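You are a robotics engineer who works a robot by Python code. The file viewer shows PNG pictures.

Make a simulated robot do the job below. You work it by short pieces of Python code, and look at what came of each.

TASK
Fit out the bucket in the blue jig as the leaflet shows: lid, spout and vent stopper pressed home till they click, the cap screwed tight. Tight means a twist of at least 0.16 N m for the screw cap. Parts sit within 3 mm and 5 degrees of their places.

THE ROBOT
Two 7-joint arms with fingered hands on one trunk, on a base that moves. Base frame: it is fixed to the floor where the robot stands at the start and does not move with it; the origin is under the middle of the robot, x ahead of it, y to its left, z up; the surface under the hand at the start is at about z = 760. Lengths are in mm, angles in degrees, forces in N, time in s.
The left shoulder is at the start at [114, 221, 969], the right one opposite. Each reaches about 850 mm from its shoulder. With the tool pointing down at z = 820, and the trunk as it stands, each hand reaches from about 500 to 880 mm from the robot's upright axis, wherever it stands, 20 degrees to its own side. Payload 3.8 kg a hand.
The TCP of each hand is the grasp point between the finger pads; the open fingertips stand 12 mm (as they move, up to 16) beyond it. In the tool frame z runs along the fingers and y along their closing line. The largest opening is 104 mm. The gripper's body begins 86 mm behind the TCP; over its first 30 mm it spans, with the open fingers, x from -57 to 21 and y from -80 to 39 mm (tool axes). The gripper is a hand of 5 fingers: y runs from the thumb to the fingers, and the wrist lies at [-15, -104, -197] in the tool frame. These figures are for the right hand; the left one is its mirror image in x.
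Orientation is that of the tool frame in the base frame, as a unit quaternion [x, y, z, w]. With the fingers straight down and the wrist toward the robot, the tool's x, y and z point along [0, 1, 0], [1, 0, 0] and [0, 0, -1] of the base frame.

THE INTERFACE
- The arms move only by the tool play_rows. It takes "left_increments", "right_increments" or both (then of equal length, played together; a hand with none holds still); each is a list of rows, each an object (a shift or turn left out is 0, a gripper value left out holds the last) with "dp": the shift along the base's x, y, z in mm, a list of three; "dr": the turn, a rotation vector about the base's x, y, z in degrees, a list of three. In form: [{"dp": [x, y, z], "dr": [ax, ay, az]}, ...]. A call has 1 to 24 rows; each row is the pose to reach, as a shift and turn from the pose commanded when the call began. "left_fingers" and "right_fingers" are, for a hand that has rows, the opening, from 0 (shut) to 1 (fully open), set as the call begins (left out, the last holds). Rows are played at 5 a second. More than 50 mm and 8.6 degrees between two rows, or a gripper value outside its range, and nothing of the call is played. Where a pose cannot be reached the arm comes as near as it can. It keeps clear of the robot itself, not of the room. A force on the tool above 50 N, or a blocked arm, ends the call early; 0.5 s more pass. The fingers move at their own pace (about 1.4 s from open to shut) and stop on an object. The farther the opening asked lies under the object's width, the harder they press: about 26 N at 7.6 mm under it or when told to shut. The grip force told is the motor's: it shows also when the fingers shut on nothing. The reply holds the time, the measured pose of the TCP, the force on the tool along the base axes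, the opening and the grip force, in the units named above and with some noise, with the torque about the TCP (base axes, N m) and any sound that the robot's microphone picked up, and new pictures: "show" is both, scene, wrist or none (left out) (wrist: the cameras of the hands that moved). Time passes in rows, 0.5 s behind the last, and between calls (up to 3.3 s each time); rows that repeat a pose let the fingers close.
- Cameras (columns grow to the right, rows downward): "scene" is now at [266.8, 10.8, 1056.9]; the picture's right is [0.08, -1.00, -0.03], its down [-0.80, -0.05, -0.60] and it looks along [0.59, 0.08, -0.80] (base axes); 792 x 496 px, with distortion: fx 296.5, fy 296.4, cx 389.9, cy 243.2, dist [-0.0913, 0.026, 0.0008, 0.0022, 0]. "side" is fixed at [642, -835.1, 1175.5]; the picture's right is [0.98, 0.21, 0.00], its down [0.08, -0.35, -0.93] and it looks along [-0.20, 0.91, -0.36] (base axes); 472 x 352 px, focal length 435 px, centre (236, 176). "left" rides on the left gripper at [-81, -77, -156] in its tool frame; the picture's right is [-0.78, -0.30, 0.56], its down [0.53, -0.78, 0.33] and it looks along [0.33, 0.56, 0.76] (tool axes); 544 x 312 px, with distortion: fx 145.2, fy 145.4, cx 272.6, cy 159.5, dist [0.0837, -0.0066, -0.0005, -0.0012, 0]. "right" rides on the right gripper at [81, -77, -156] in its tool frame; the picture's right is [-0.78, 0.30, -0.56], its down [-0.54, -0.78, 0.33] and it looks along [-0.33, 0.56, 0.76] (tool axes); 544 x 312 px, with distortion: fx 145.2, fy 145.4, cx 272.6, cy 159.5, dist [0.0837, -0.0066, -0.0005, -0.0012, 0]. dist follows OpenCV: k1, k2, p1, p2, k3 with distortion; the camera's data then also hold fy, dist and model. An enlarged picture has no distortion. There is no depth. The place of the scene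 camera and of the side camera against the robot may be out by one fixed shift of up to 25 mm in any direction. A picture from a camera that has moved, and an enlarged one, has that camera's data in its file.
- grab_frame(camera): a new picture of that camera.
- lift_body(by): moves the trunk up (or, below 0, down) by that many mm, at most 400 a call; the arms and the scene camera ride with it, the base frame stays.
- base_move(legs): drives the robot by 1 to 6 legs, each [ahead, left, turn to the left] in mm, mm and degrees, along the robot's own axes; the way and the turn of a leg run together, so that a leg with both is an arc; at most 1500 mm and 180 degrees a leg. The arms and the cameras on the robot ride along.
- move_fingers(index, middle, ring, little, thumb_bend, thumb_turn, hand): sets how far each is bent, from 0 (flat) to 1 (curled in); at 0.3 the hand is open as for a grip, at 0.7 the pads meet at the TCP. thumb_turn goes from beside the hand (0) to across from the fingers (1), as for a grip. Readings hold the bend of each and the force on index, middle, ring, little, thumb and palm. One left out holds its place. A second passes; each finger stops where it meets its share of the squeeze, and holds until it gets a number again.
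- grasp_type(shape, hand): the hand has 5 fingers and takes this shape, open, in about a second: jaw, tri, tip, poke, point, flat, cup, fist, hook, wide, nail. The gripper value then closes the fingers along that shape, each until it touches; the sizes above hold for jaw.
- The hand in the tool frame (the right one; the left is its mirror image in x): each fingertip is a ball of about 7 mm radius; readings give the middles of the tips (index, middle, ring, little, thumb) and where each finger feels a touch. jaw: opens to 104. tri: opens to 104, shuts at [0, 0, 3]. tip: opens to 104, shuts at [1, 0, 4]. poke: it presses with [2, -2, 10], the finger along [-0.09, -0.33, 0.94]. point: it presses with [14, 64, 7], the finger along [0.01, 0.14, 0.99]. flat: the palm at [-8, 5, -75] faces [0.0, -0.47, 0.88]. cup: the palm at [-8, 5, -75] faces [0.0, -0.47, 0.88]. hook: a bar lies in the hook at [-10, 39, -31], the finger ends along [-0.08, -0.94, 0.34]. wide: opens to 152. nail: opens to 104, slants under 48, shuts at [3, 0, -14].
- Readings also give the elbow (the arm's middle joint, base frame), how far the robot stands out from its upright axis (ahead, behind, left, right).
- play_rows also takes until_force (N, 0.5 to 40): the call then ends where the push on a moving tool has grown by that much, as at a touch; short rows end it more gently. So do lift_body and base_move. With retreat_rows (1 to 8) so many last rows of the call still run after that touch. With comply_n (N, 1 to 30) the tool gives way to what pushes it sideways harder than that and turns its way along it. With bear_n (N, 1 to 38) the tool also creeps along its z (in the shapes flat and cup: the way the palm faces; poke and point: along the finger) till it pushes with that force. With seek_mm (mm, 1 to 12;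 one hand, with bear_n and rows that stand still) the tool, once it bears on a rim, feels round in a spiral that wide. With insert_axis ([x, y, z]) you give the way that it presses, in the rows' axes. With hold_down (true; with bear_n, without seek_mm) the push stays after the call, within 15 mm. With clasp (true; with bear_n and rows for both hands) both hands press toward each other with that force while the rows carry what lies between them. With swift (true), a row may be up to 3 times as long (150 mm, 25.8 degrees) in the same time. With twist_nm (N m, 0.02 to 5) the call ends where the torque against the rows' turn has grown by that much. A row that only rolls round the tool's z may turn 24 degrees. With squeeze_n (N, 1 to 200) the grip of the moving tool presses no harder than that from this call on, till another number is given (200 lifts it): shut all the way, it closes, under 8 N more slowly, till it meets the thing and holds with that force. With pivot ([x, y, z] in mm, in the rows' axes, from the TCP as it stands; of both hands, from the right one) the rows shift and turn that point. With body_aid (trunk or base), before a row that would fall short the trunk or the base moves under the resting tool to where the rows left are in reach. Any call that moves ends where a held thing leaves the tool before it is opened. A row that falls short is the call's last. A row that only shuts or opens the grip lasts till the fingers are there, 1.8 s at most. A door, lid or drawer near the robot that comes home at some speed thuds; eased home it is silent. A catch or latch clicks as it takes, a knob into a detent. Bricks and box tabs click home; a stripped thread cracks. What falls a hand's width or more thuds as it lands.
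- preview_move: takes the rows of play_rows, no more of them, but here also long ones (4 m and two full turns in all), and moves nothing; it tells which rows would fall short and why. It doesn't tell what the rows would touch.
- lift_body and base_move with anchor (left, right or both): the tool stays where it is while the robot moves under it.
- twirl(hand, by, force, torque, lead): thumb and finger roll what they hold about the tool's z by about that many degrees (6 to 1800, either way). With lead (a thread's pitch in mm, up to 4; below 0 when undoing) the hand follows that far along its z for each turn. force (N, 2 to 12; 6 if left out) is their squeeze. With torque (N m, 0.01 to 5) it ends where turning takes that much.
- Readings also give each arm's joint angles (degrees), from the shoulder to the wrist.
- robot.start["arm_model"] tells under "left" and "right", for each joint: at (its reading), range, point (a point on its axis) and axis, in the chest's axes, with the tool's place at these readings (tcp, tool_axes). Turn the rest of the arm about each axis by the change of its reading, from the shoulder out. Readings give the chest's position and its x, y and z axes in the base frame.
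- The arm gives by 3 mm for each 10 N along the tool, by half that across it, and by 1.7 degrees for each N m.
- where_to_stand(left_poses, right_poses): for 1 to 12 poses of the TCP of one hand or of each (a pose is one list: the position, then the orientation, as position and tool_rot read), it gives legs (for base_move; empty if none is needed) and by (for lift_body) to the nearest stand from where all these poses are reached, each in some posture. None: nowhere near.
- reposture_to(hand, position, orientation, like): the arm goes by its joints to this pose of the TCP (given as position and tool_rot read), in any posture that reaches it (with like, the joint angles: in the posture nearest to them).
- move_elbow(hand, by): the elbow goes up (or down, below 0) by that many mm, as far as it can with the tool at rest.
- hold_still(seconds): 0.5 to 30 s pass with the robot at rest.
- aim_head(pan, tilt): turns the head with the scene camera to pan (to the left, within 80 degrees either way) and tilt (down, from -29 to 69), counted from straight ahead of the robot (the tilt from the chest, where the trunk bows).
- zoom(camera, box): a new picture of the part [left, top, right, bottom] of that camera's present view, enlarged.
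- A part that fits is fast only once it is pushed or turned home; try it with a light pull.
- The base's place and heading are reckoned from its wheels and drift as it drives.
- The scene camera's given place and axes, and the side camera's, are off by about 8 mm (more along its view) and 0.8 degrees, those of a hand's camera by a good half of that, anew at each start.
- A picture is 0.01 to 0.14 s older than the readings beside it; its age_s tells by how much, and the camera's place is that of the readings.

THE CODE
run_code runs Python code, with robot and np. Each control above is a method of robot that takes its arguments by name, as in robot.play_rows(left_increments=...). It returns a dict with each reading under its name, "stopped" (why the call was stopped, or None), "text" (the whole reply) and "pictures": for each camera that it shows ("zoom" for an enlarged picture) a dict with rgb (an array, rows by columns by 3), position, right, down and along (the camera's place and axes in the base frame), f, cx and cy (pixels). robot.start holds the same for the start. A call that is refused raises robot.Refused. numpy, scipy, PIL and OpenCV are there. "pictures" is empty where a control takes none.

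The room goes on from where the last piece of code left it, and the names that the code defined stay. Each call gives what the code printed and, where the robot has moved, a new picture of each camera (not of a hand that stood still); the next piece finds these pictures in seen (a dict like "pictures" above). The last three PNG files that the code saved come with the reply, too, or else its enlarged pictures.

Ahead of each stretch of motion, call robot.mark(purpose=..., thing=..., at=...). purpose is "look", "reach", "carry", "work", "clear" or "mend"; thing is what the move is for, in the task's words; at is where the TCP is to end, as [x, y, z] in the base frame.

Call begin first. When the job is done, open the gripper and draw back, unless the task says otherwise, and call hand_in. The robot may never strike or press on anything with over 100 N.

Request:
begin()

```text
The code runs in /workdir/runs/start0.
time_s: 0.0
left_position: [534.8, 227.9, 1088.0]
left_tool_rot: [0.707, 0.707, -0.001, 0.0]
left_force: [0.4, -0.3, 0.0]
left_ft_torque: [-0.01, -0.06, 0.0]
left_gripper_width: 103.8
left_grip_force: 0.1
left_shape: jaw
left_bend: [0.3, 0.3, 0.3, 0.3, 0.3, 0.97]
left_finger forces: [0.0, 0.1, 0.0, 0.1, 0.0, 0.0]
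left_fingertips: [[-5.0, 57.6, 3.1], [11.9, 59.8, 3.8], [28.5, 60.9, -0.6], [42.0, 57.8, -19.5], [-0.5, -58.7, 2.0]]
left_joint angles: [124.1, 47.9, -47.7, 99.4, 76.5, -115.2, 42.4]
left_elbow: [316.9, 423.8, 1034.3]
right_position: [528.0, -291.3, 1085.2]
right_tool_rot: [0.707, 0.707, 0.0, 0.001]
right_force: [-0.5, -0.3, 0.1]
right_ft_torque: [0.01, 0.03, 0.0]
right_gripper_width: 103.8
right_grip_force: 0.0
right_shape: jaw
right_bend: [0.3, 0.3, 0.3, 0.3, 0.3, 0.97]
right_finger forces: [0.0, 0.1, 0.0, 0.0, 0.1, 0.0]
right_fingertips: [[6.2, 58.3, 3.2], [-10.9, 58.1, 4.1], [-28.0, 59.3, 0.8], [-43.5, 57.2, -19.7], [-0.2, -58.8, 2.0]]
right_joint angles: [13.9, 124.9, 42.2, 98.8, 112.9, -79.1, 30.9]
right_elbow: [158.6, -449.8, 1148.8]
trunk travel left (down, up): [-75.0, 381.0]
robot x, y, heading: [4.0, 1.4, -0.2]
stands out: [610.0, 316.0, 503.0, 528.0]
chest position: [77.3, 0.0, 983.5]
chest axes: [[0.9295, 0.0, -0.3689], [0.0, 1.0, 0.0], [0.3689, 0.0, 0.9295]]
head pan, tilt: [5.2, 31.9]
at 0 s; pictures: scene, right, left, side
```

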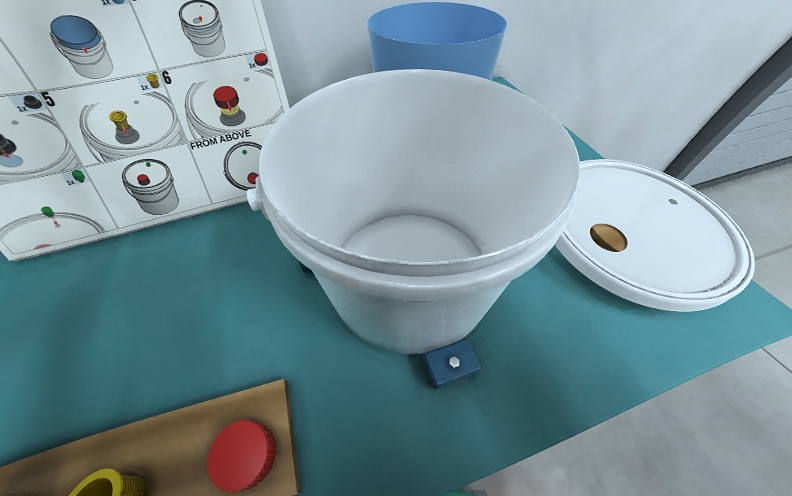

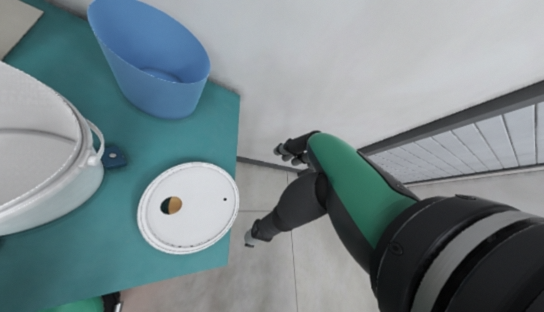

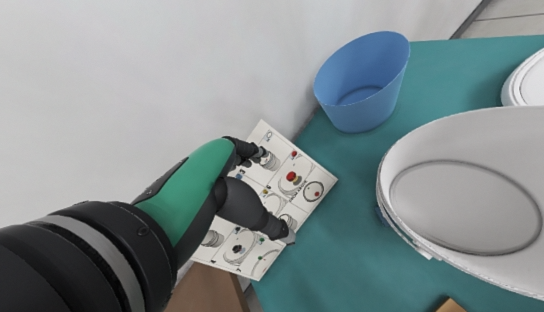

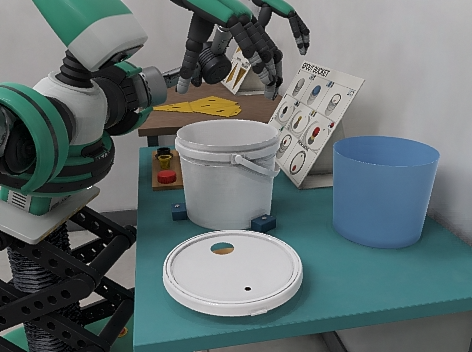

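```python
import numpy as np, cv2
from PIL import Image
print(robot.start.keys())
for k,v in robot.start['pictures'].items():
    print(k,{a:(b if a!='rgb' else b.shape) for a,b in v.items()})
print(robot.start['arm_model'])
z=robot.zoom(camera='scene',box=[0,0,300,270])
Image.fromarray(z['pictures']['zoom']['rgb']).save('a.png')
z=robot.zoom(camera='side',box=[260,60,380,200])
Image.fromarray(z['pictures']['zoom']['rgb']).save('b.png')
z=robot.zoom(camera='left',box=[180,110,350,290])
Image.fromarray(z['pictures']['zoom']['rgb']).save('c.png')
```

```text
dict_keys(['stopped', 'text', 'time_s', 'left_position', 'left_tool_rot', 'left_force', 'left_ft_torque', 'left_gripper_width', 'left_grip_force', 'left_shape', 'left_bend', 'left_finger forces', 'left_fingertips', 'left_joint angles', 'left_elbow', 'right_position', 'right_tool_rot', 'right_force', 'right_ft_torque', 'right_gripper_width', 'right_grip_force', 'right_shape', 'right_bend', 'right_finger forces', 'right_fingertips', 'right_joint angles', 'right_elbow', 'trunk travel left (down, up)', 'robot x, y, heading', 'stands out', 'chest position', 'chest axes', 'head pan, tilt', 'pictures', 'arm_model'])
scene {'position': array([ 266.8,   10.8, 1056.9]), 'right': array([ 0.0838, -0.9959, -0.0333]), 'down': array([-0.8021, -0.0476, -0.5954]), 'along': array([ 0.5913,  0.0765, -0.8028]), 'f': 296.5, 'cx': 389.9, 'cy': 243.2, 'fy': 296.4, 'dist': array([-0.0913,  0.026 ,  0.0008,  0.0022,  0.    ]), 'model': 'radial', 'age_s': 0.108, 'rgb': (496, 792, 3)}
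right {'position': array([ 452.5, -208.8, 1242.3]), 'right': array([ 0.2959, -0.7761,  0.5568]), 'down': array([-0.777 , -0.5347, -0.3323]), 'along': array([ 0.5557, -0.3343, -0.7613]), 'f': 145.2, 'cx': 272.6, 'cy': 159.5, 'fy': 145.4, 'dist': array([ 0.0837, -0.0066, -0.0005, -0.0012,  0.    ]), 'model': 'radial', 'age_s': 0.095, 'rgb': (312, 544, 3)}
left {'position': array([ 456.7,  143.9, 1242.8]), 'right': array([-0.297 , -0.7762, -0.5562]), 'down': array([-0.7769,  0.535 , -0.3317]), 'along': array([ 0.5551,  0.3336, -0.762 ]), 'f': 145.2, 'cx': 272.6, 'cy': 159.5, 'fy': 145.4, 'dist': array([ 0.0837, -0.0066, -0.0005, -0.0012,  0.    ]), 'model': 'radial', 'age_s': 0.114, 'rgb': (312, 544, 3)}
side {'position': array([ 642. , -835.1, 1175.5]), 'right': array([0.9772, 0.2122, 0.    ]), 'down': array([ 0.0758, -0.3489, -0.9341]), 'along': array([-0.1982,  0.9128, -0.357 ]), 'f': 434.8, 'cx': 236.0, 'cy': 176.0, 'age_s': 0.11, 'rgb': (352, 472, 3)}
{'left': {'at': [124.09, 47.94, -47.66, 99.41, 76.49, -115.17, 42.38], 'range': [[-66.0, 170.0], [-23.0, 147.0], [-147.0, 147.0], [2.0, 144.0], [-164.0, 164.0], [-115.0, 115.0], [-172.0, 172.0]], 'point': [[39.6, 152.1, 0.2], [39.6, 221.1, 0.1], [88.2, 286.2, 33.1], [203.8, 423.3, 135.4], [218.8, 378.5, 233.8], [215.4, 242.5, 410.5], [262.4, 242.5, 381.8]], 'axis': [[0.0, -1.0, 0.0], [-0.5608, 0.0, 0.828], [-0.5546, -0.7425, -0.3757], [0.8286, -0.4512, -0.3315], [0.0151, 0.6099, -0.7923], [-0.3507, -0.7389, -0.5754], [-0.8539, 0.0, 0.5205]], 'slides': [False, False, False, False, False, False, False], 'tcp': [385.2, 227.5, 265.6], 'tool_axes': [[-0.0002, 1.0, -0.0002], [0.9295, 0.0002, 0.3687], [0.3687, -0.0001, -0.9295]]}, 'right': {'at': [13.93, 124.88, 42.22, 98.78, 112.91, -79.1, 30.93], 'range': [[-66.0, 170.0], [-23.0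, 147.0], [-147.0, 147.0], [2.0, 144.0], [-164.0, 164.0], [-115.0, 115.0], [-172.0, 172.0]], 'point': [[39.6, -152.1, 0.2], [39.6, -221.1, 0.2], [27.5, -293.0, 48.8], [16.6, -449.3, 183.3], [78.2, -418.5, 267.9], [212.0, -305.9, 406.3], [259.0, -305.9, 377.7]], 'axis': [[0.0, -1.0, 0.0], [-0.9705, 0.0, -0.2411], [-0.1379, -0.8203, 0.555], [-0.7987, 0.4235, 0.4275], [0.5999, 0.505, 0.6205], [0.2677, -0.8576, 0.4391], [0.8538, 0.0, -0.5206]], 'slides': [False, False, False, False, False, False, False], 'tcp': [381.8, -290.9, 261.4], 'tool_axes': [[-0.0001, 1.0, -0.0003], [0.9296, 0.0002, 0.3686], [0.3686, -0.0002, -0.9296]]}}
at 0 s; pictures: a.png, b.png, c.png
```

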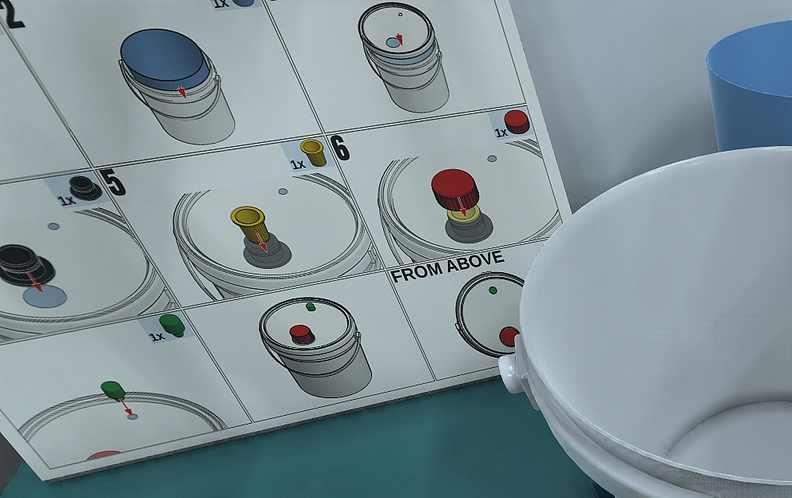

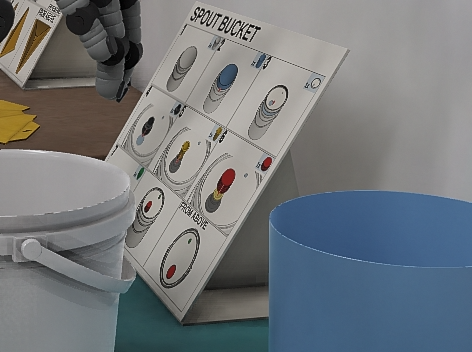

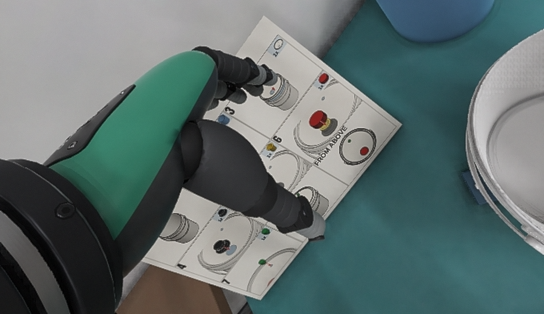

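```python
robot.mark(purpose="look", thing="leaflet", at=[534.8,227.9,1088.0])
r=robot.aim_head(pan=40,tilt=15)
print(r['text'])
S1=r['pictures']['scene']
```

```text
time_s: 1.4
left_position: [534.7, 227.9, 1088.0]
left_tool_rot: [0.707, 0.707, -0.001, 0.0]
left_force: [-0.6, -0.6, -0.9]
left_ft_torque: [0.03, 0.03, 0.04]
left_gripper_width: 103.8
left_grip_force: 0.0
left_shape: jaw
left_bend: [0.3, 0.3, 0.3, 0.3, 0.3, 0.97]
left_finger forces: [0.0, 0.1, 0.1, 0.0, 0.0, 0.0]
left_fingertips: [[-5.0, 57.6, 3.1], [11.9, 59.8, 3.8], [28.5, 60.9, -0.6], [42.0, 57.8, -19.5], [-0.5, -58.7, 2.0]]
left_joint angles: [124.1, 47.9, -47.7, 99.4, 76.5, -115.2, 42.4]
left_elbow: [316.9, 423.8, 1034.3]
right_position: [528.0, -291.3, 1085.2]
right_tool_rot: [0.707, 0.707, 0.0, 0.001]
right_force: [-0.2, -1.7, -0.3]
right_ft_torque: [-0.01, 0.0, -0.02]
right_gripper_width: 103.8
right_grip_force: 0.1
right_shape: jaw
right_bend: [0.3, 0.3, 0.3, 0.3, 0.3, 0.97]
right_finger forces: [0.0, 0.1, 0.1, 0.0, 0.1, 0.1]
right_fingertips: [[6.2, 58.3, 3.2], [-10.9, 58.1, 4.1], [-28.0, 59.3, 0.8], [-43.5, 57.2, -19.7], [-0.2, -58.8, 2.0]]
right_joint angles: [13.9, 124.9, 42.2, 98.8, 112.9, -79.1, 30.9]
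right_elbow: [158.6, -449.8, 1148.8]
trunk travel left (down, up): [-75.0, 381.0]
robot x, y, heading: [4.0, 1.4, -0.2]
stands out: [610.0, 316.0, 503.0, 528.0]
chest position: [77.3, 0.0, 983.5]
chest axes: [[0.9295, 0.0, -0.3689], [0.0, 1.0, 0.0], [0.3689, 0.0, 0.9295]]
head pan, tilt: [40.1, 15.0]
at 1 s; pictures: scene, side
```

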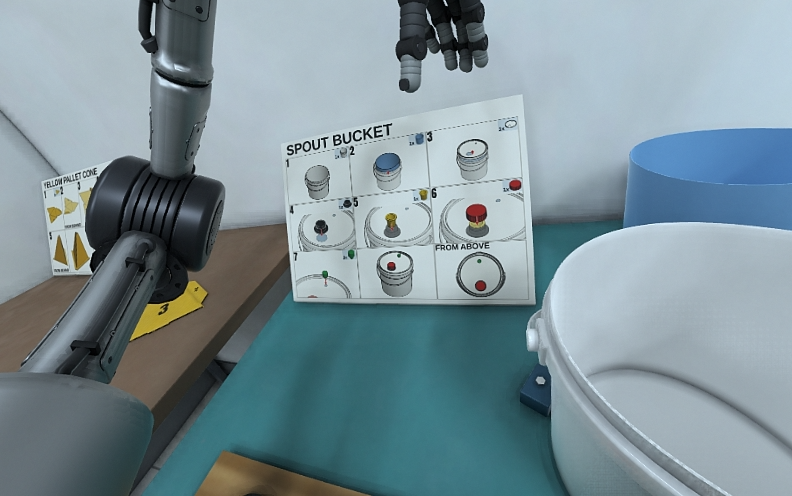

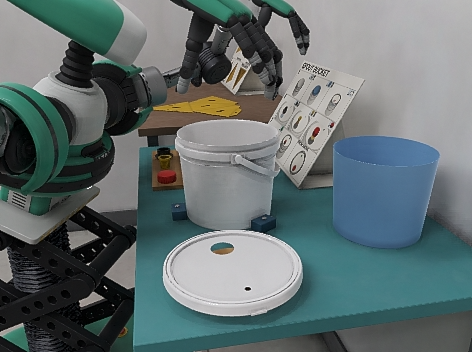

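```python
def zm(cam,box,name=None):
    z=robot.zoom(camera=cam,box=box)['pictures']['zoom']
    if name: Image.fromarray(z['rgb']).save(name)
    return z
zm('scene',[275,90,545,260],'a.png')
zm('scene',[285,190,420,310],'b.png')
z=zm('scene',[410,175,545,310],'c.png')
print({a:(b if a!='rgb' else b.shape) for a,b in z.items()})
```

```text
{'position': array([ 260.2,   82.2, 1099. ]), 'right': array([ 0.5985, -0.7651, -0.2376]), 'down': array([-0.5404, -0.1667, -0.8247]), 'along': array([ 0.5914,  0.622 , -0.5132]), 'f': 1065.8, 'cx': 74.0, 'cy': 251.9, 'age_s': 0.089, 'rgb': (498, 792, 3)}
at 1 s; pictures: a.png, b.png, c.png
```

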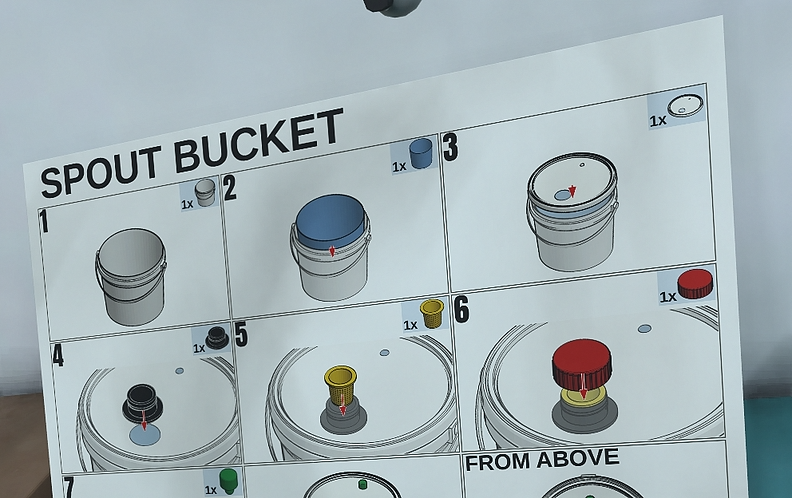

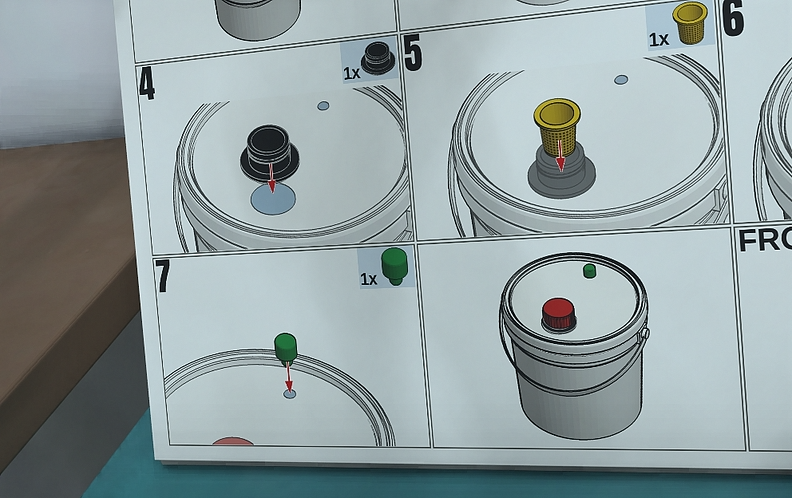

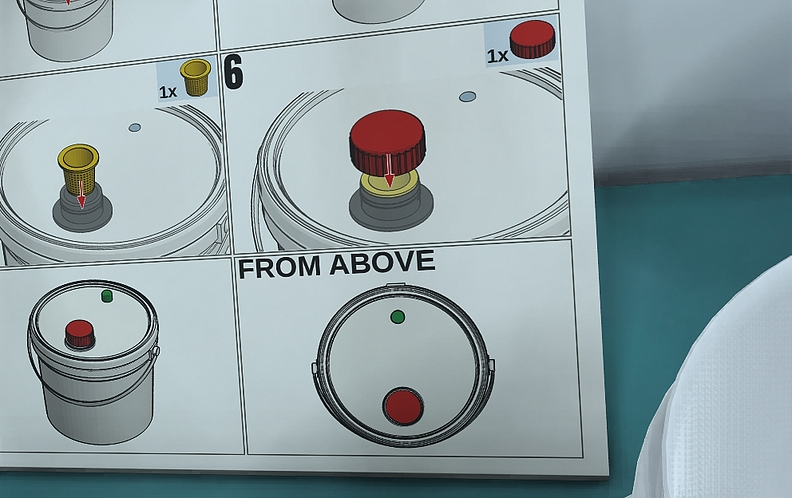

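```python
zm('scene',[450,245,512,303],'a.png')
zm('scene',[365,245,425,303],'b.png')
zm('scene',[445,130,505,190],'c.png')
```

```text
at 1 s; pictures: a.png, b.png, c.png
```

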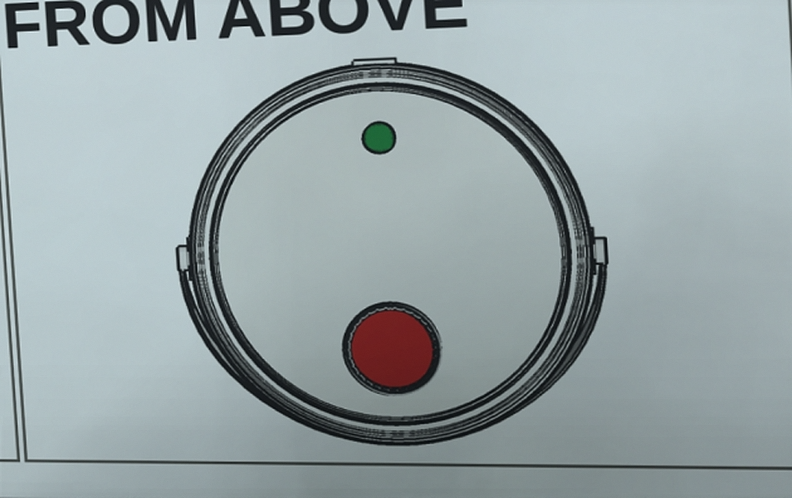

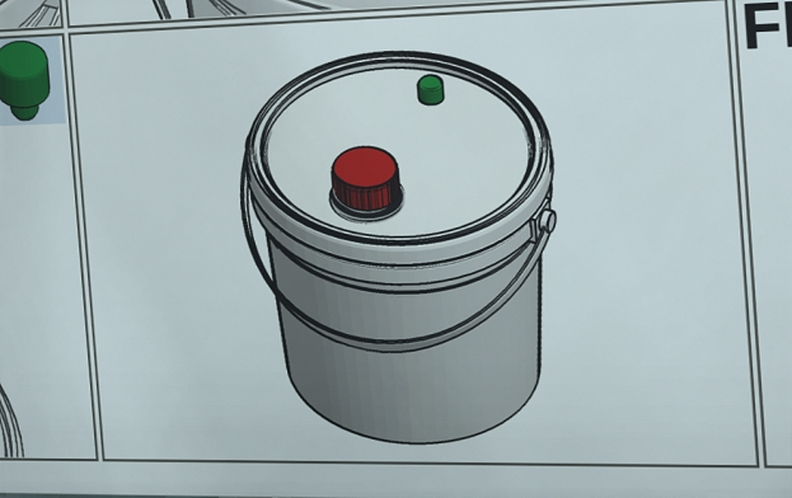

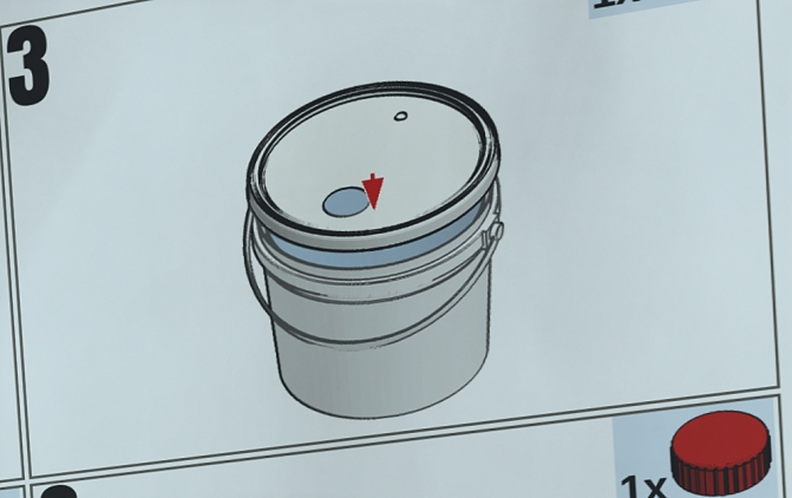

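```python
zm('scene',[290,140,420,210],'a.png')
zm('side',[160,110,300,240],'b.png')
zm('side',[150,215,315,330],'c.png')
```

```text
at 1 s; pictures: a.png, b.png, c.png
```

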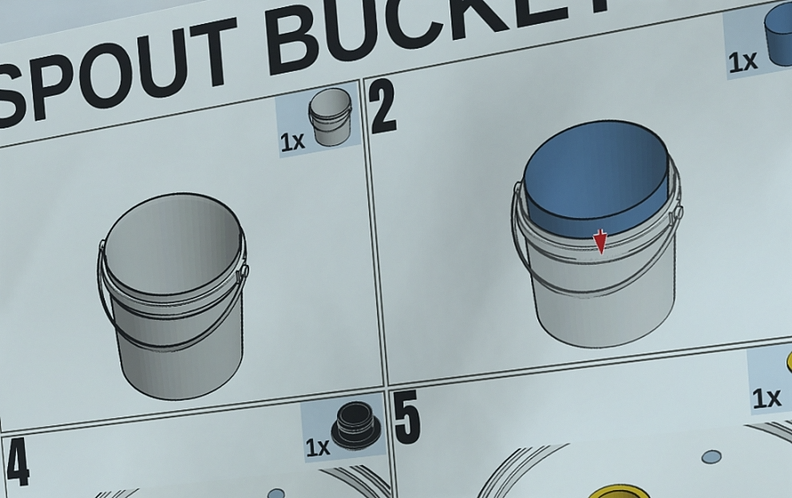

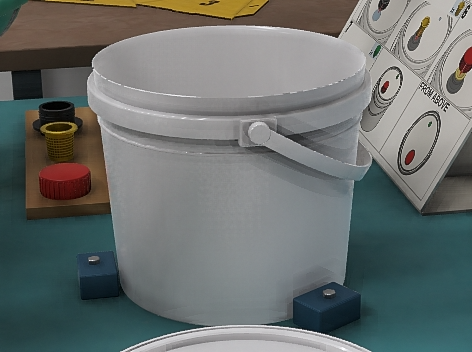

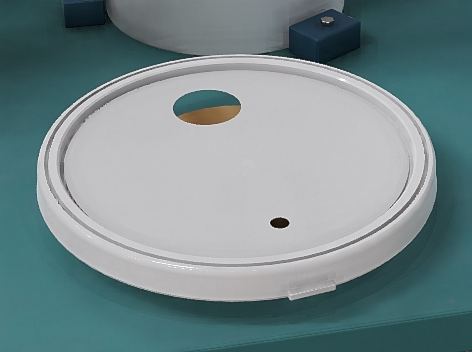

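```python
robot.mark(purpose="look", thing="parts tray", at=[534.8,227.9,1088.0])
r=robot.aim_head(pan=40,tilt=50)
S2=r['pictures']['scene']
print({a:(b if a!='rgb' else b.shape) for a,b in S2.items()})
```

```text
{'position': array([ 213.9,   64.2, 1040.1]), 'right': array([ 0.5986, -0.765 , -0.2376]), 'down': array([-0.782 , -0.4939, -0.3802]), 'along': array([ 0.1735,  0.4134, -0.8939]), 'f': 296.5, 'cx': 389.9, 'cy': 243.2, 'fy': 296.4, 'dist': array([-0.0913,  0.026 ,  0.0008,  0.0022,  0.    ]), 'model': 'radial', 'age_s': 0.104, 'rgb': (496, 792, 3)}
at 3 s; pictures: scene, side
```

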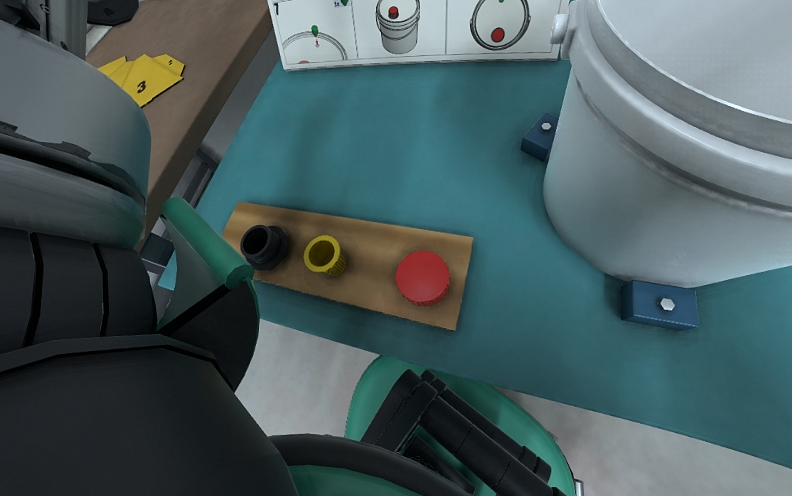

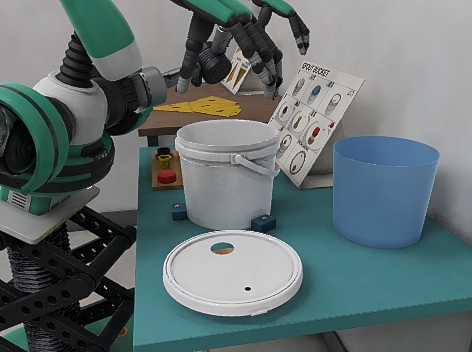

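```python
Zt=zm('scene',[205,180,485,345],'a.png')
Zs=zm('side',[135,135,205,200],'b.png')
zm('right',[0,0,272,312],'c.png')
```

```text
at 3 s; pictures: a.png, b.png, c.png
```

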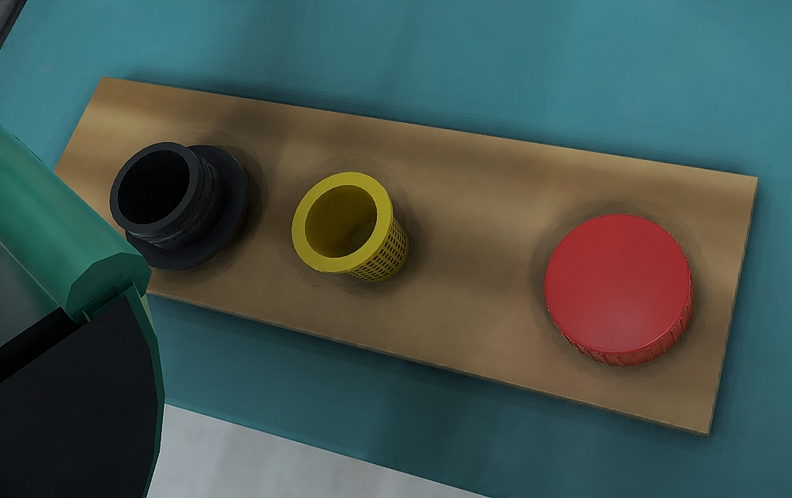

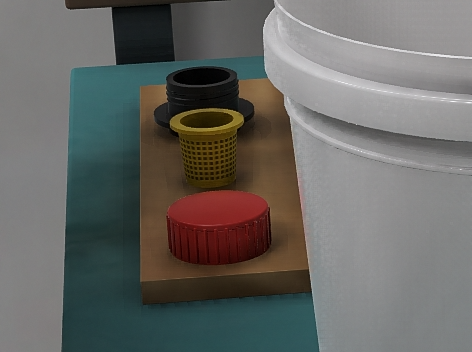

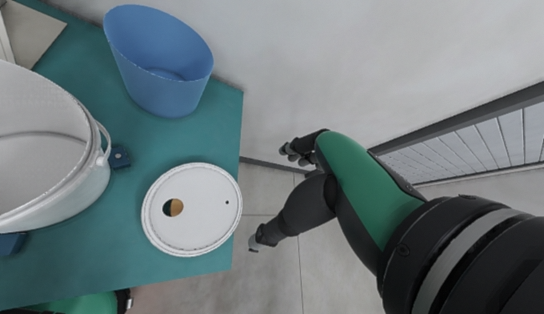

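```python
zm('left',[250,20,544,312],'a.png')
zm('right',[60,0,260,200],'b.png')
zm('side',[260,120,472,300],'c.png')
```

```text
at 3 s; pictures: a.png, b.png, c.png
```

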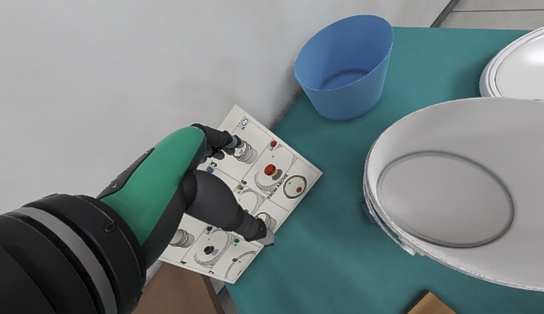

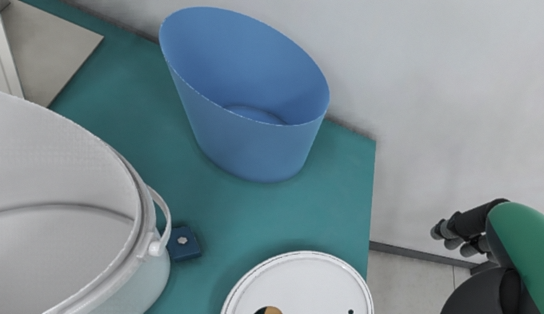

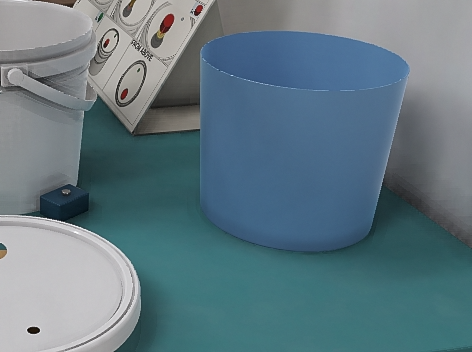

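```python
from scipy.optimize import least_squares
from scipy.spatial.transform import Rotation as Rot
np.set_printoptions(precision=1,suppress=True,linewidth=150)
def KD(p):
    K=np.array([[p['f'],0,p['cx']],[0,p.get('fy',p['f']),p['cy']],[0,0,1.]])
    D=np.array(p.get('dist',np.zeros(5)),float)
    return K,D
def RM(p): 
    M=np.array([p['right'],p['down'],p['along']],float)
    u,s,vt=np.linalg.svd(M); return u@vt
def ray(p,uv):
    K,D=KD(p)
    uv=np.array(uv,float).reshape(-1,1,2)
    n=cv2.undistortPointsIter(uv,K,D,None,None,(cv2.TERM_CRITERIA_COUNT|cv2.TERM_CRITERIA_EPS,100,1e-9)).reshape(-1,2)
    d=np.c_[n,np.ones(len(n))]@RM(p)
    return d/np.linalg.norm(d,axis=1)[:,None]
def onz(p,uv,z):
    d=ray(p,uv); o=np.array(p['position'],float)
    P=o+d*((z-o[2])/d[:,2])[:,None]
    return P[0] if len(P)==1 else P
def proj(p,X):
    K,D=KD(p)
    X=np.array(X,float).reshape(-1,3)
    C=(X-p['position'])@RM(p).T
    uv,_=cv2.projectPoints(C.reshape(-1,1,3),np.zeros(3),np.zeros(3),K,D)
    return uv.reshape(-1,2)
def tri(*obs):
    A=np.zeros((3,3));b=np.zeros(3)
    for p,uv in obs:
        d=ray(p,uv)[0];M=np.eye(3)-np.outer(d,d);A+=M;b+=M@p['position']
    X=np.linalg.solve(A,b)
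    res=[np.linalg.norm(np.cross(X-p['position'],ray(p,uv)[0])) for p,uv in obs]
    return X,np.array(res)
S0=robot.start['pictures']['scene'];SD=robot.start['pictures']['side'];R0=robot.start['pictures']['right'];L0=robot.start['pictures']['left']
print('cap',tri((Zt,(618,283)),(Zs,(218,208))))
print('strainer',tri((Zt,(342,222)),(Zs,(206,121))))
print('spout',tri((Zt,(155,190)),(Zs,(202,76))))
print('tray corner',tri((Zt,(709,434)),(Zs,(141,281))))
print('bolt near',tri((S2,(667,304)),(S0,(454,362)),(SD,(178,205))))
print('lid hole',tri((S0,(608,237)),(SD,(222,248)),(R0,(171,205))))
print('lid vent',tri((S0,(673,202)),(SD,(248,288)),(R0,(225,199))))
print('tray',onz(Zt,[(103,77),(757,178),(709,434)],772))
print('table',onz(SD,[(135,345),(140,148)],760), onz(R0,[(240,95),(228,266)],760))
```

```text
cap (array([252.9, 135.2, 789. ]), array([1.2, 1.2]))
strainer (array([214.4, 223.9, 800.5]), array([2., 2.]))
spout (array([182. , 300.8, 798.4]), array([1.5, 1.5]))
tray corner (array([232.2,  88.3, 768.9]), array([0.9, 0.9]))
bolt near (array([340.1, -31.3, 784.2]), array([0.3, 0.3, 0.1]))
lid hole (array([ 487. , -205.1,  796.8]), array([ 5.8,  6.1, 11.7]))
lid vent (array([ 550.7, -310.5,  797.5]), array([ 6.8,  4.7, 11.2]))
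tray [[203.1 397.6 772. ]
 [314.5 122.3 772. ]
 [232.8  88.4 772. ]]
table [[ 413.6 -415.1  760. ]
 [  55.8  408.3  760. ]] [[ 992.9 -164.   760. ]
 [ 421.1 -409.5  760. ]]
at 3 s; pictures: none, as the robot has not moved
```

```python
zm('scene',[190,185,300,295],'a.png')
zm('side',[148,140,188,175],'b.png')
u=np.array([-0.375,0.927,0]);n=np.array([0.927,0.375,0])
for s in [(0,0),(-25,-44),(0,-88),(-25,-20),(-25,-70)]:
    P=np.array([203.1,397.6,772])+u*s[0]+n*s[1]
    print(P,proj(Zt,P),proj(Zs,P))
```

```text
[203.1 397.6 772. ] [[103.  77.]] [[302.9  72. ]]
[171.7 357.9 772. ] [[103.1 170.7]] [[226.9  88.9]]
[121.5 364.6 772. ] [[ 14.2 253.8]] [[147.8  79.7]]
[193.9 366.9 772. ] [[126.4 122.3]] [[269.8  86.7]]
[147.6 348.2 772. ] [[ 76.7 225.5]] [[180.1  91.3]]
at 3 s; pictures: a.png, b.png
```

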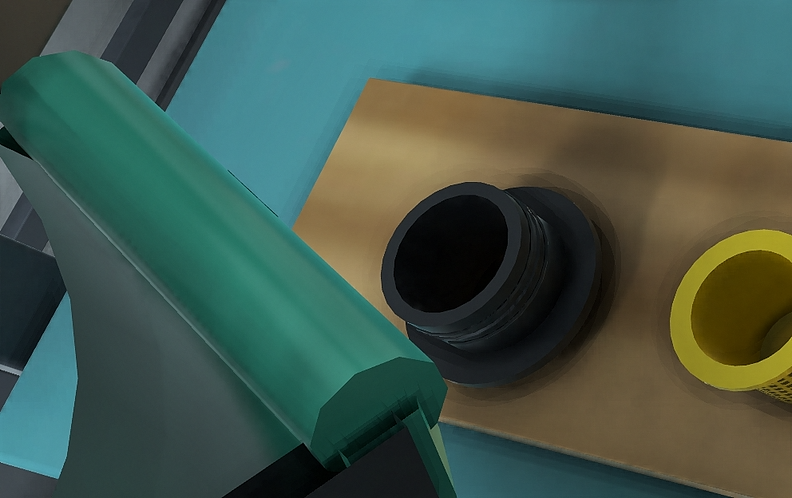

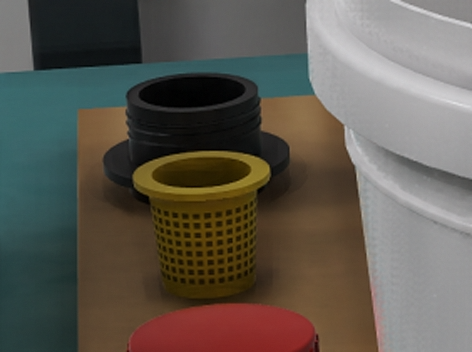

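```python
zm('left',[305,25,425,140],'a.png')
zm('right',[110,30,230,125],'b.png')
zm('left',[280,190,500,312],'c.png')
```

```text
at 3 s; pictures: a.png, b.png, c.png
```

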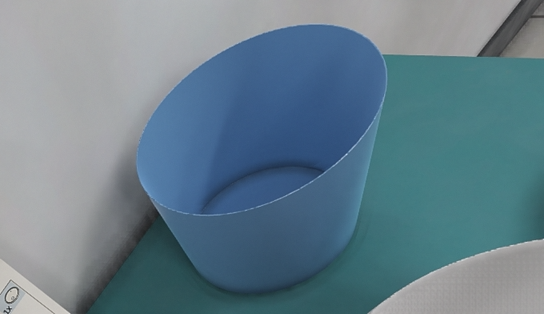

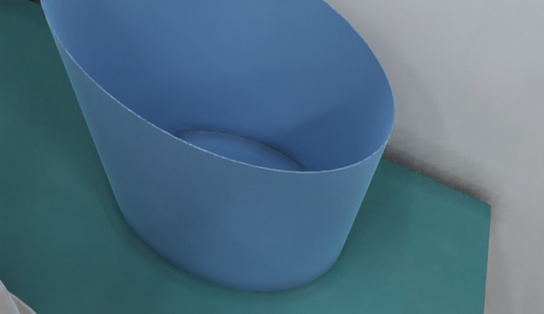

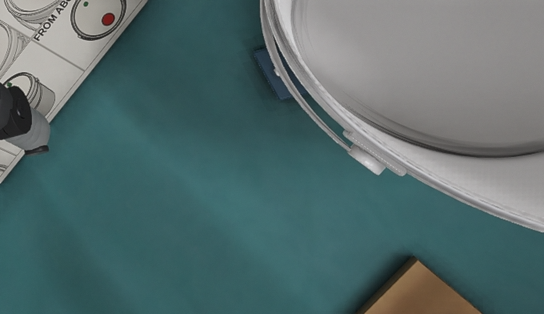

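```python
zm('right',[90,130,250,280],'a.png')
zm('scene',[120,40,400,220],'b.png')
zm('scene',[135,180,235,320],'c.png')
```

```text
at 3 s; pictures: a.png, b.png, c.png
```

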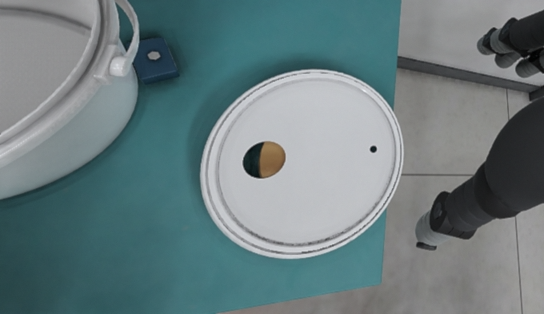

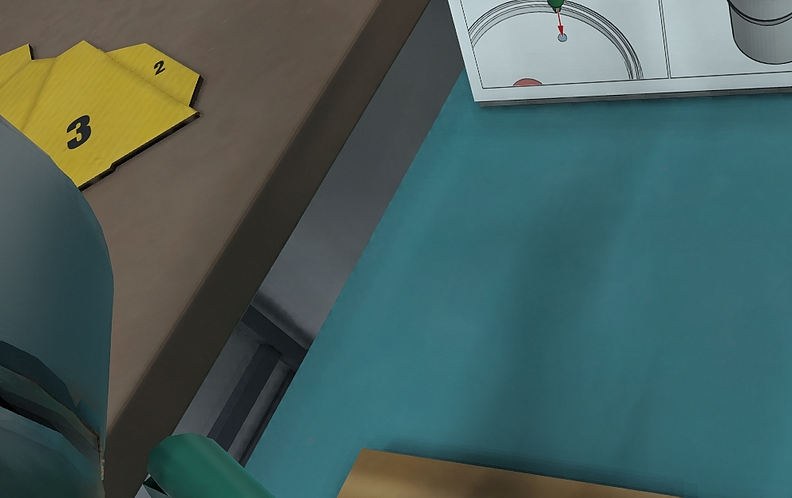

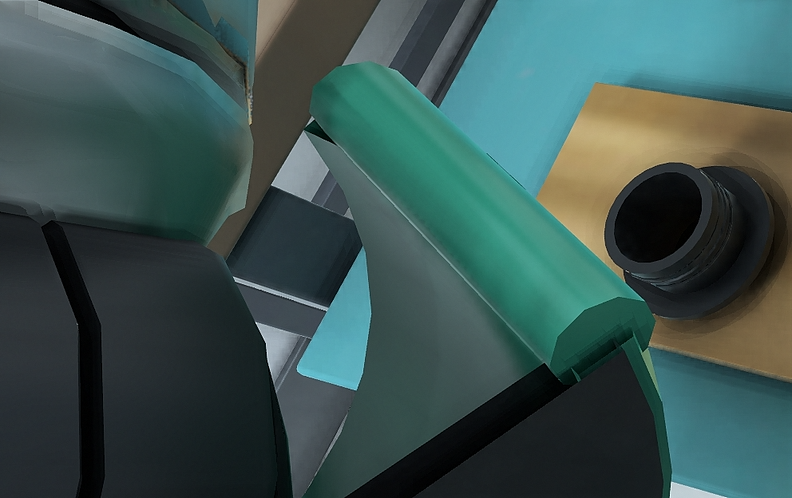

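```python
def circ(c,r,n=120,nrm=None):
    t=np.linspace(0,2*np.pi,n,endpoint=False)
    P=np.c_[r*np.cos(t),r*np.sin(t),0*t]
    if nrm is not None:
        nrm=np.array(nrm,float);nrm/=np.linalg.norm(nrm)
        ax=np.cross([0,0,1],nrm);s=np.linalg.norm(ax)
        if s>1e-9: P=Rot.from_rotvec(ax/s*np.arctan2(s,nrm[2])).apply(P)
    return P+np.array(c,float)
def view(p,box=None,scale=None,curves=(),pts=(),name='a.png',grid=0,gain=1.0):
    im=p['rgb'];H,W=im.shape[:2]
    if box is None: box=[0,0,W,H]
    l,t,r,b=[int(x) for x in box];l=max(l,0);t=max(t,0);r=min(r,W);b=min(b,H)
    if scale is None: scale=min(1100/(r-l),800/(b-t))
    o=cv2.resize(im[t:b,l:r],None,fx=scale,fy=scale,interpolation=cv2.INTER_CUBIC)
    if gain!=1: o=(255*(o/255.)**(1/gain)).astype(np.uint8)
    o=np.ascontiguousarray(o)
    f=lambda uv:((np.array(uv,float)-[l,t]+0.5)*scale-0.5)
    cols=[(255,0,0),(0,255,0),(255,0,255),(255,160,0),(0,200,255),(255,255,0)]
    for i,c in enumerate(curves):
        for q in f(proj(p,c)):
            if np.all(np.abs(q)<1e4): cv2.circle(o,(int(round(q[0])),int(round(q[1]))),1,cols[i%6],-1)
    for q in pts:
        q=f(q if len(q)==2 else proj(p,q)[0])
        if np.all(np.abs(q)<1e4): cv2.drawMarker(o,(int(round(q[0])),int(round(q[1]))),(255,0,0),cv2.MARKER_CROSS,10,1)
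    if grid:
        for x in range((l//grid+1)*grid,r,grid):
            X=int(f((x,t))[0]);cv2.line(o,(X,0),(X,8),(255,255,0),1);cv2.putText(o,str(x),(X-12,20),0,0.4,(255,255,0),1)
        for y in range((t//grid+1)*grid,b,grid):
            Y=int(f((l,y))[1]);cv2.line(o,(0,Y),(8,Y),(255,255,0),1);cv2.putText(o,str(y),(10,Y+4),0,0.4,(255,255,0),1)
    Image.fromarray(o).save(name)
def cres(p,uv,c,r):
    # pixel-like distance of rays to circle
    P=np.atleast_2d(onz(p,uv,c[2])); d=P[:,:2]-np.array(c[:2]); Q=np.c_[np.array(c[:2])+d/np.linalg.norm(d,axis=1)[:,None]*r,np.full(len(P),c[2])]
    C=proj(p,circ(c,r,1440)); uv=np.array(uv,float).reshape(-1,2)
    D=np.linalg.norm(uv[:,None]-C[None],axis=2);i=D.argmin(1)
    T=C[(i+1)%1440]-C[i-1];T/=np.linalg.norm(T,axis=1)[:,None]
    e=uv-C[i];return e[:,0]*T[:,1]-e[:,1]*T[:,0]
ZsB=zm('side',[160,110,300,240]);ZsL=zm('side',[150,215,315,330]);ZsN=zm('side',[320,125,450,255],'b.png')
ZlN=zm('left',[305,25,425,140]);ZrN=zm('right',[80,0,220,125],'c.png')
obsB=[(S0,[(420,69),(260,160),(400,263),(579,165)]),(ZsB,[(92,63),(230,26),(365,62),(230,96)])]
def fitc(obs,x0):
    s=least_squares(lambda x:np.concatenate([cres(p,uv,x[:3],x[3]) for p,uv in obs]),x0,diff_step=1e-4)
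    return s.x,s.fun
xb,e=fitc(obsB,[455,20,940,100]);print(xb,e)
view(S0,[220,0,792,400],curves=[circ(xb[:3],xb[3])],grid=50)
```

```text
[441.3  11.7 942.8 102.6] [-0.8 -0.9  2.   0.7 -3.   1.5  0.4 -0.7]
at 3 s; pictures: b.png, c.png, a.png
```

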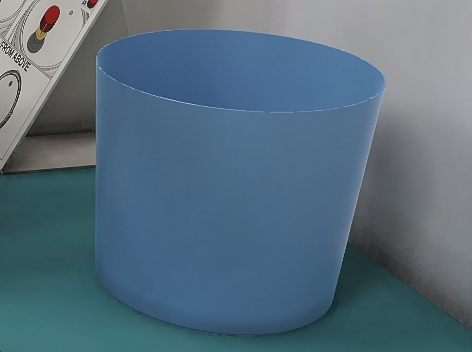

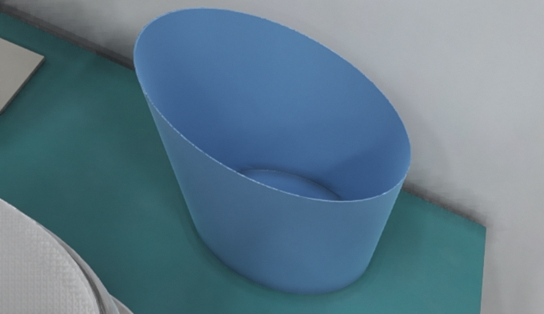

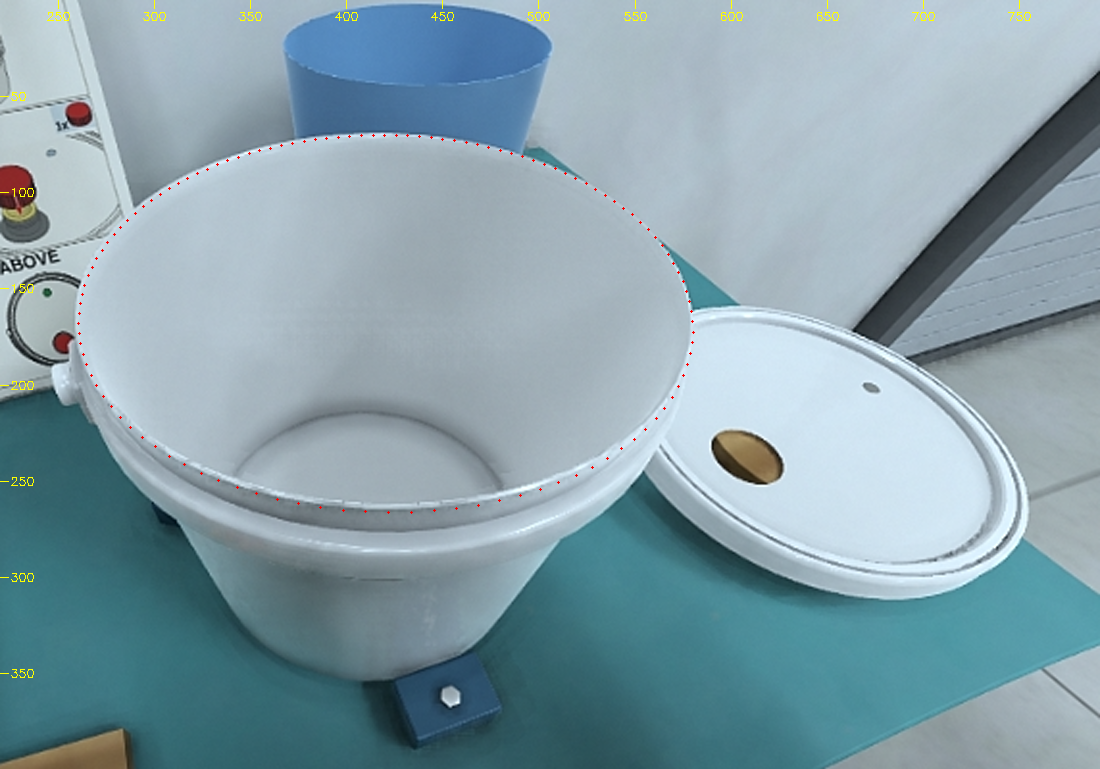

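```python
st=robot.start
def Rq(q): return Rot.from_quat(q)
def tips(r,h):
    return Rq(r[h+'_tool_rot']).apply(np.array(r[h+'_fingertips']))+np.array(r[h+'_position'])
TL=tips(st,'left');TR=tips(st,'right');print(TL,TR)
ZsH=zm('side',[165,10,325,115])
view(ZsH,pts=list(TL)+list(TR),name='a.png',grid=50)
view(S1,[385,0,505,100],pts=list(TL),name='b.png',grid=10)
ZrH=zm('right',[225,125,335,262])
view(ZrH,pts=list(TR),name='c.png',grid=50)
```

```text
[[ 592.4  222.9 1084.8]
 [ 594.6  239.8 1084.1]
 [ 595.7  256.4 1088.5]
 [ 592.6  269.9 1107.4]
 [ 476.1  227.4 1086.1]] [[ 586.3 -285.1 1082.1]
 [ 586.1 -302.2 1081.2]
 [ 587.3 -319.3 1084.5]
 [ 585.2 -334.8 1105. ]
 [ 469.2 -291.5 1083.1]]
at 3 s; pictures: a.png, b.png, c.png
```

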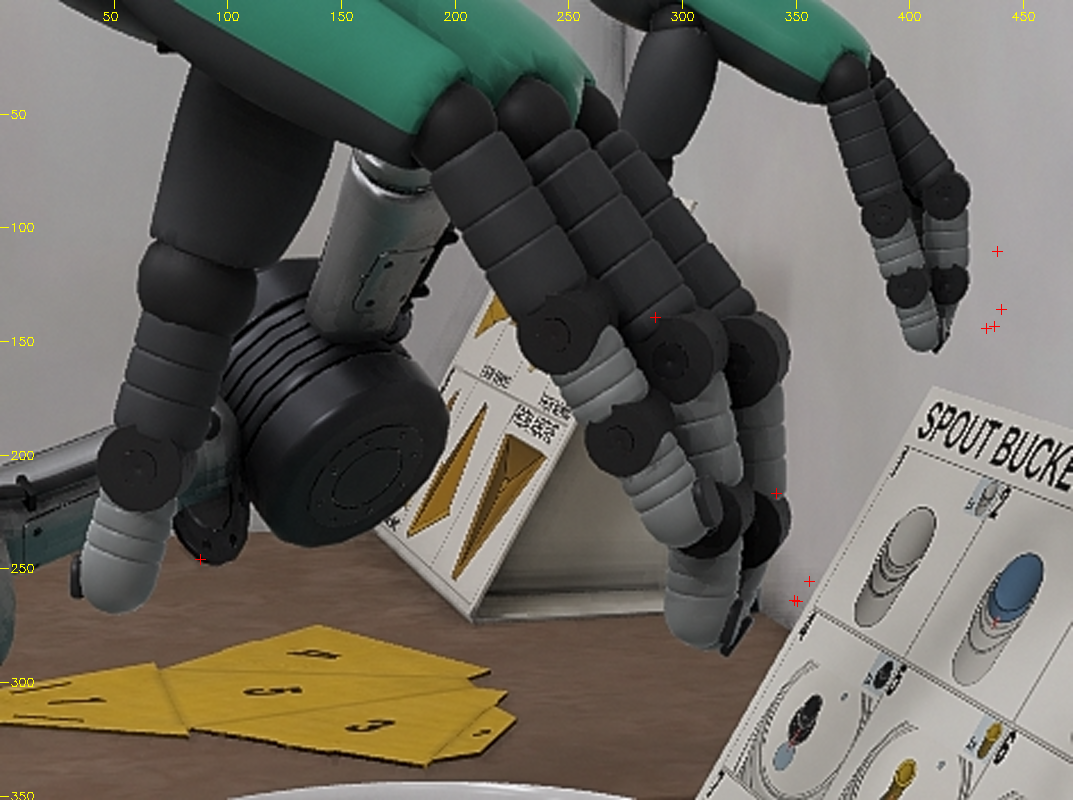

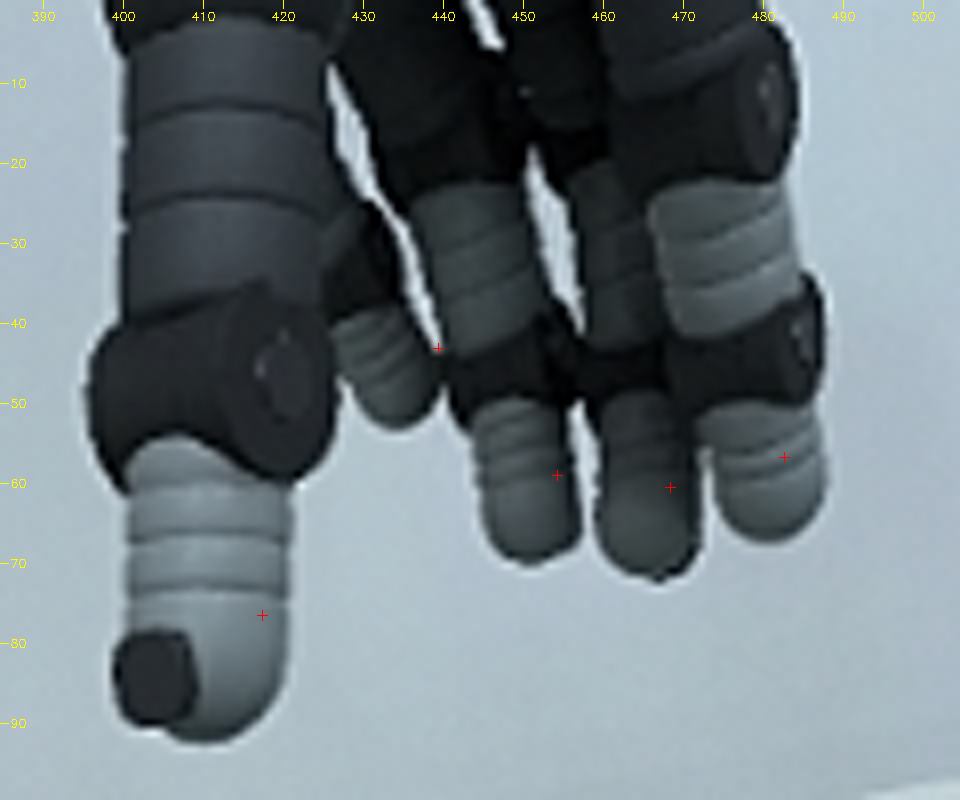

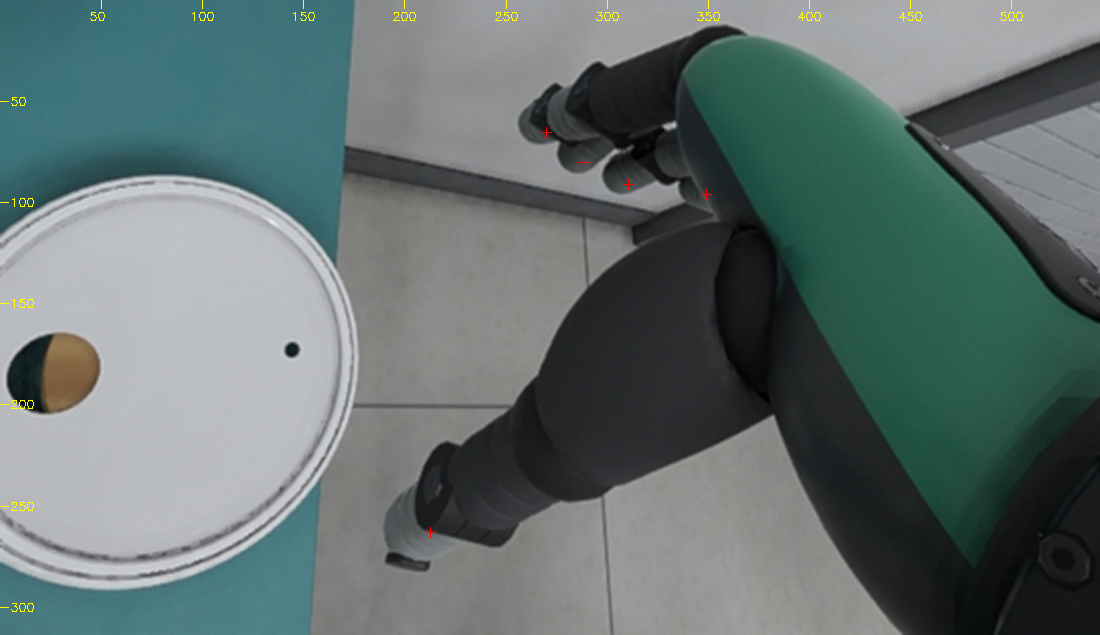

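```python
ZlH=zm('left',[215,130,335,260])
view(ZlH,pts=list(TL),name='a.png',scale=2,grid=50)
ZrB=zm('right',[0,55,140,250]);view(ZrB,name='b.png',scale=2,grid=50)
ZlB=zm('left',[360,90,544,312]);view(ZlB,name='c.png',scale=2,grid=50)
```

```text
at 3 s; pictures: a.png, b.png, c.png
```

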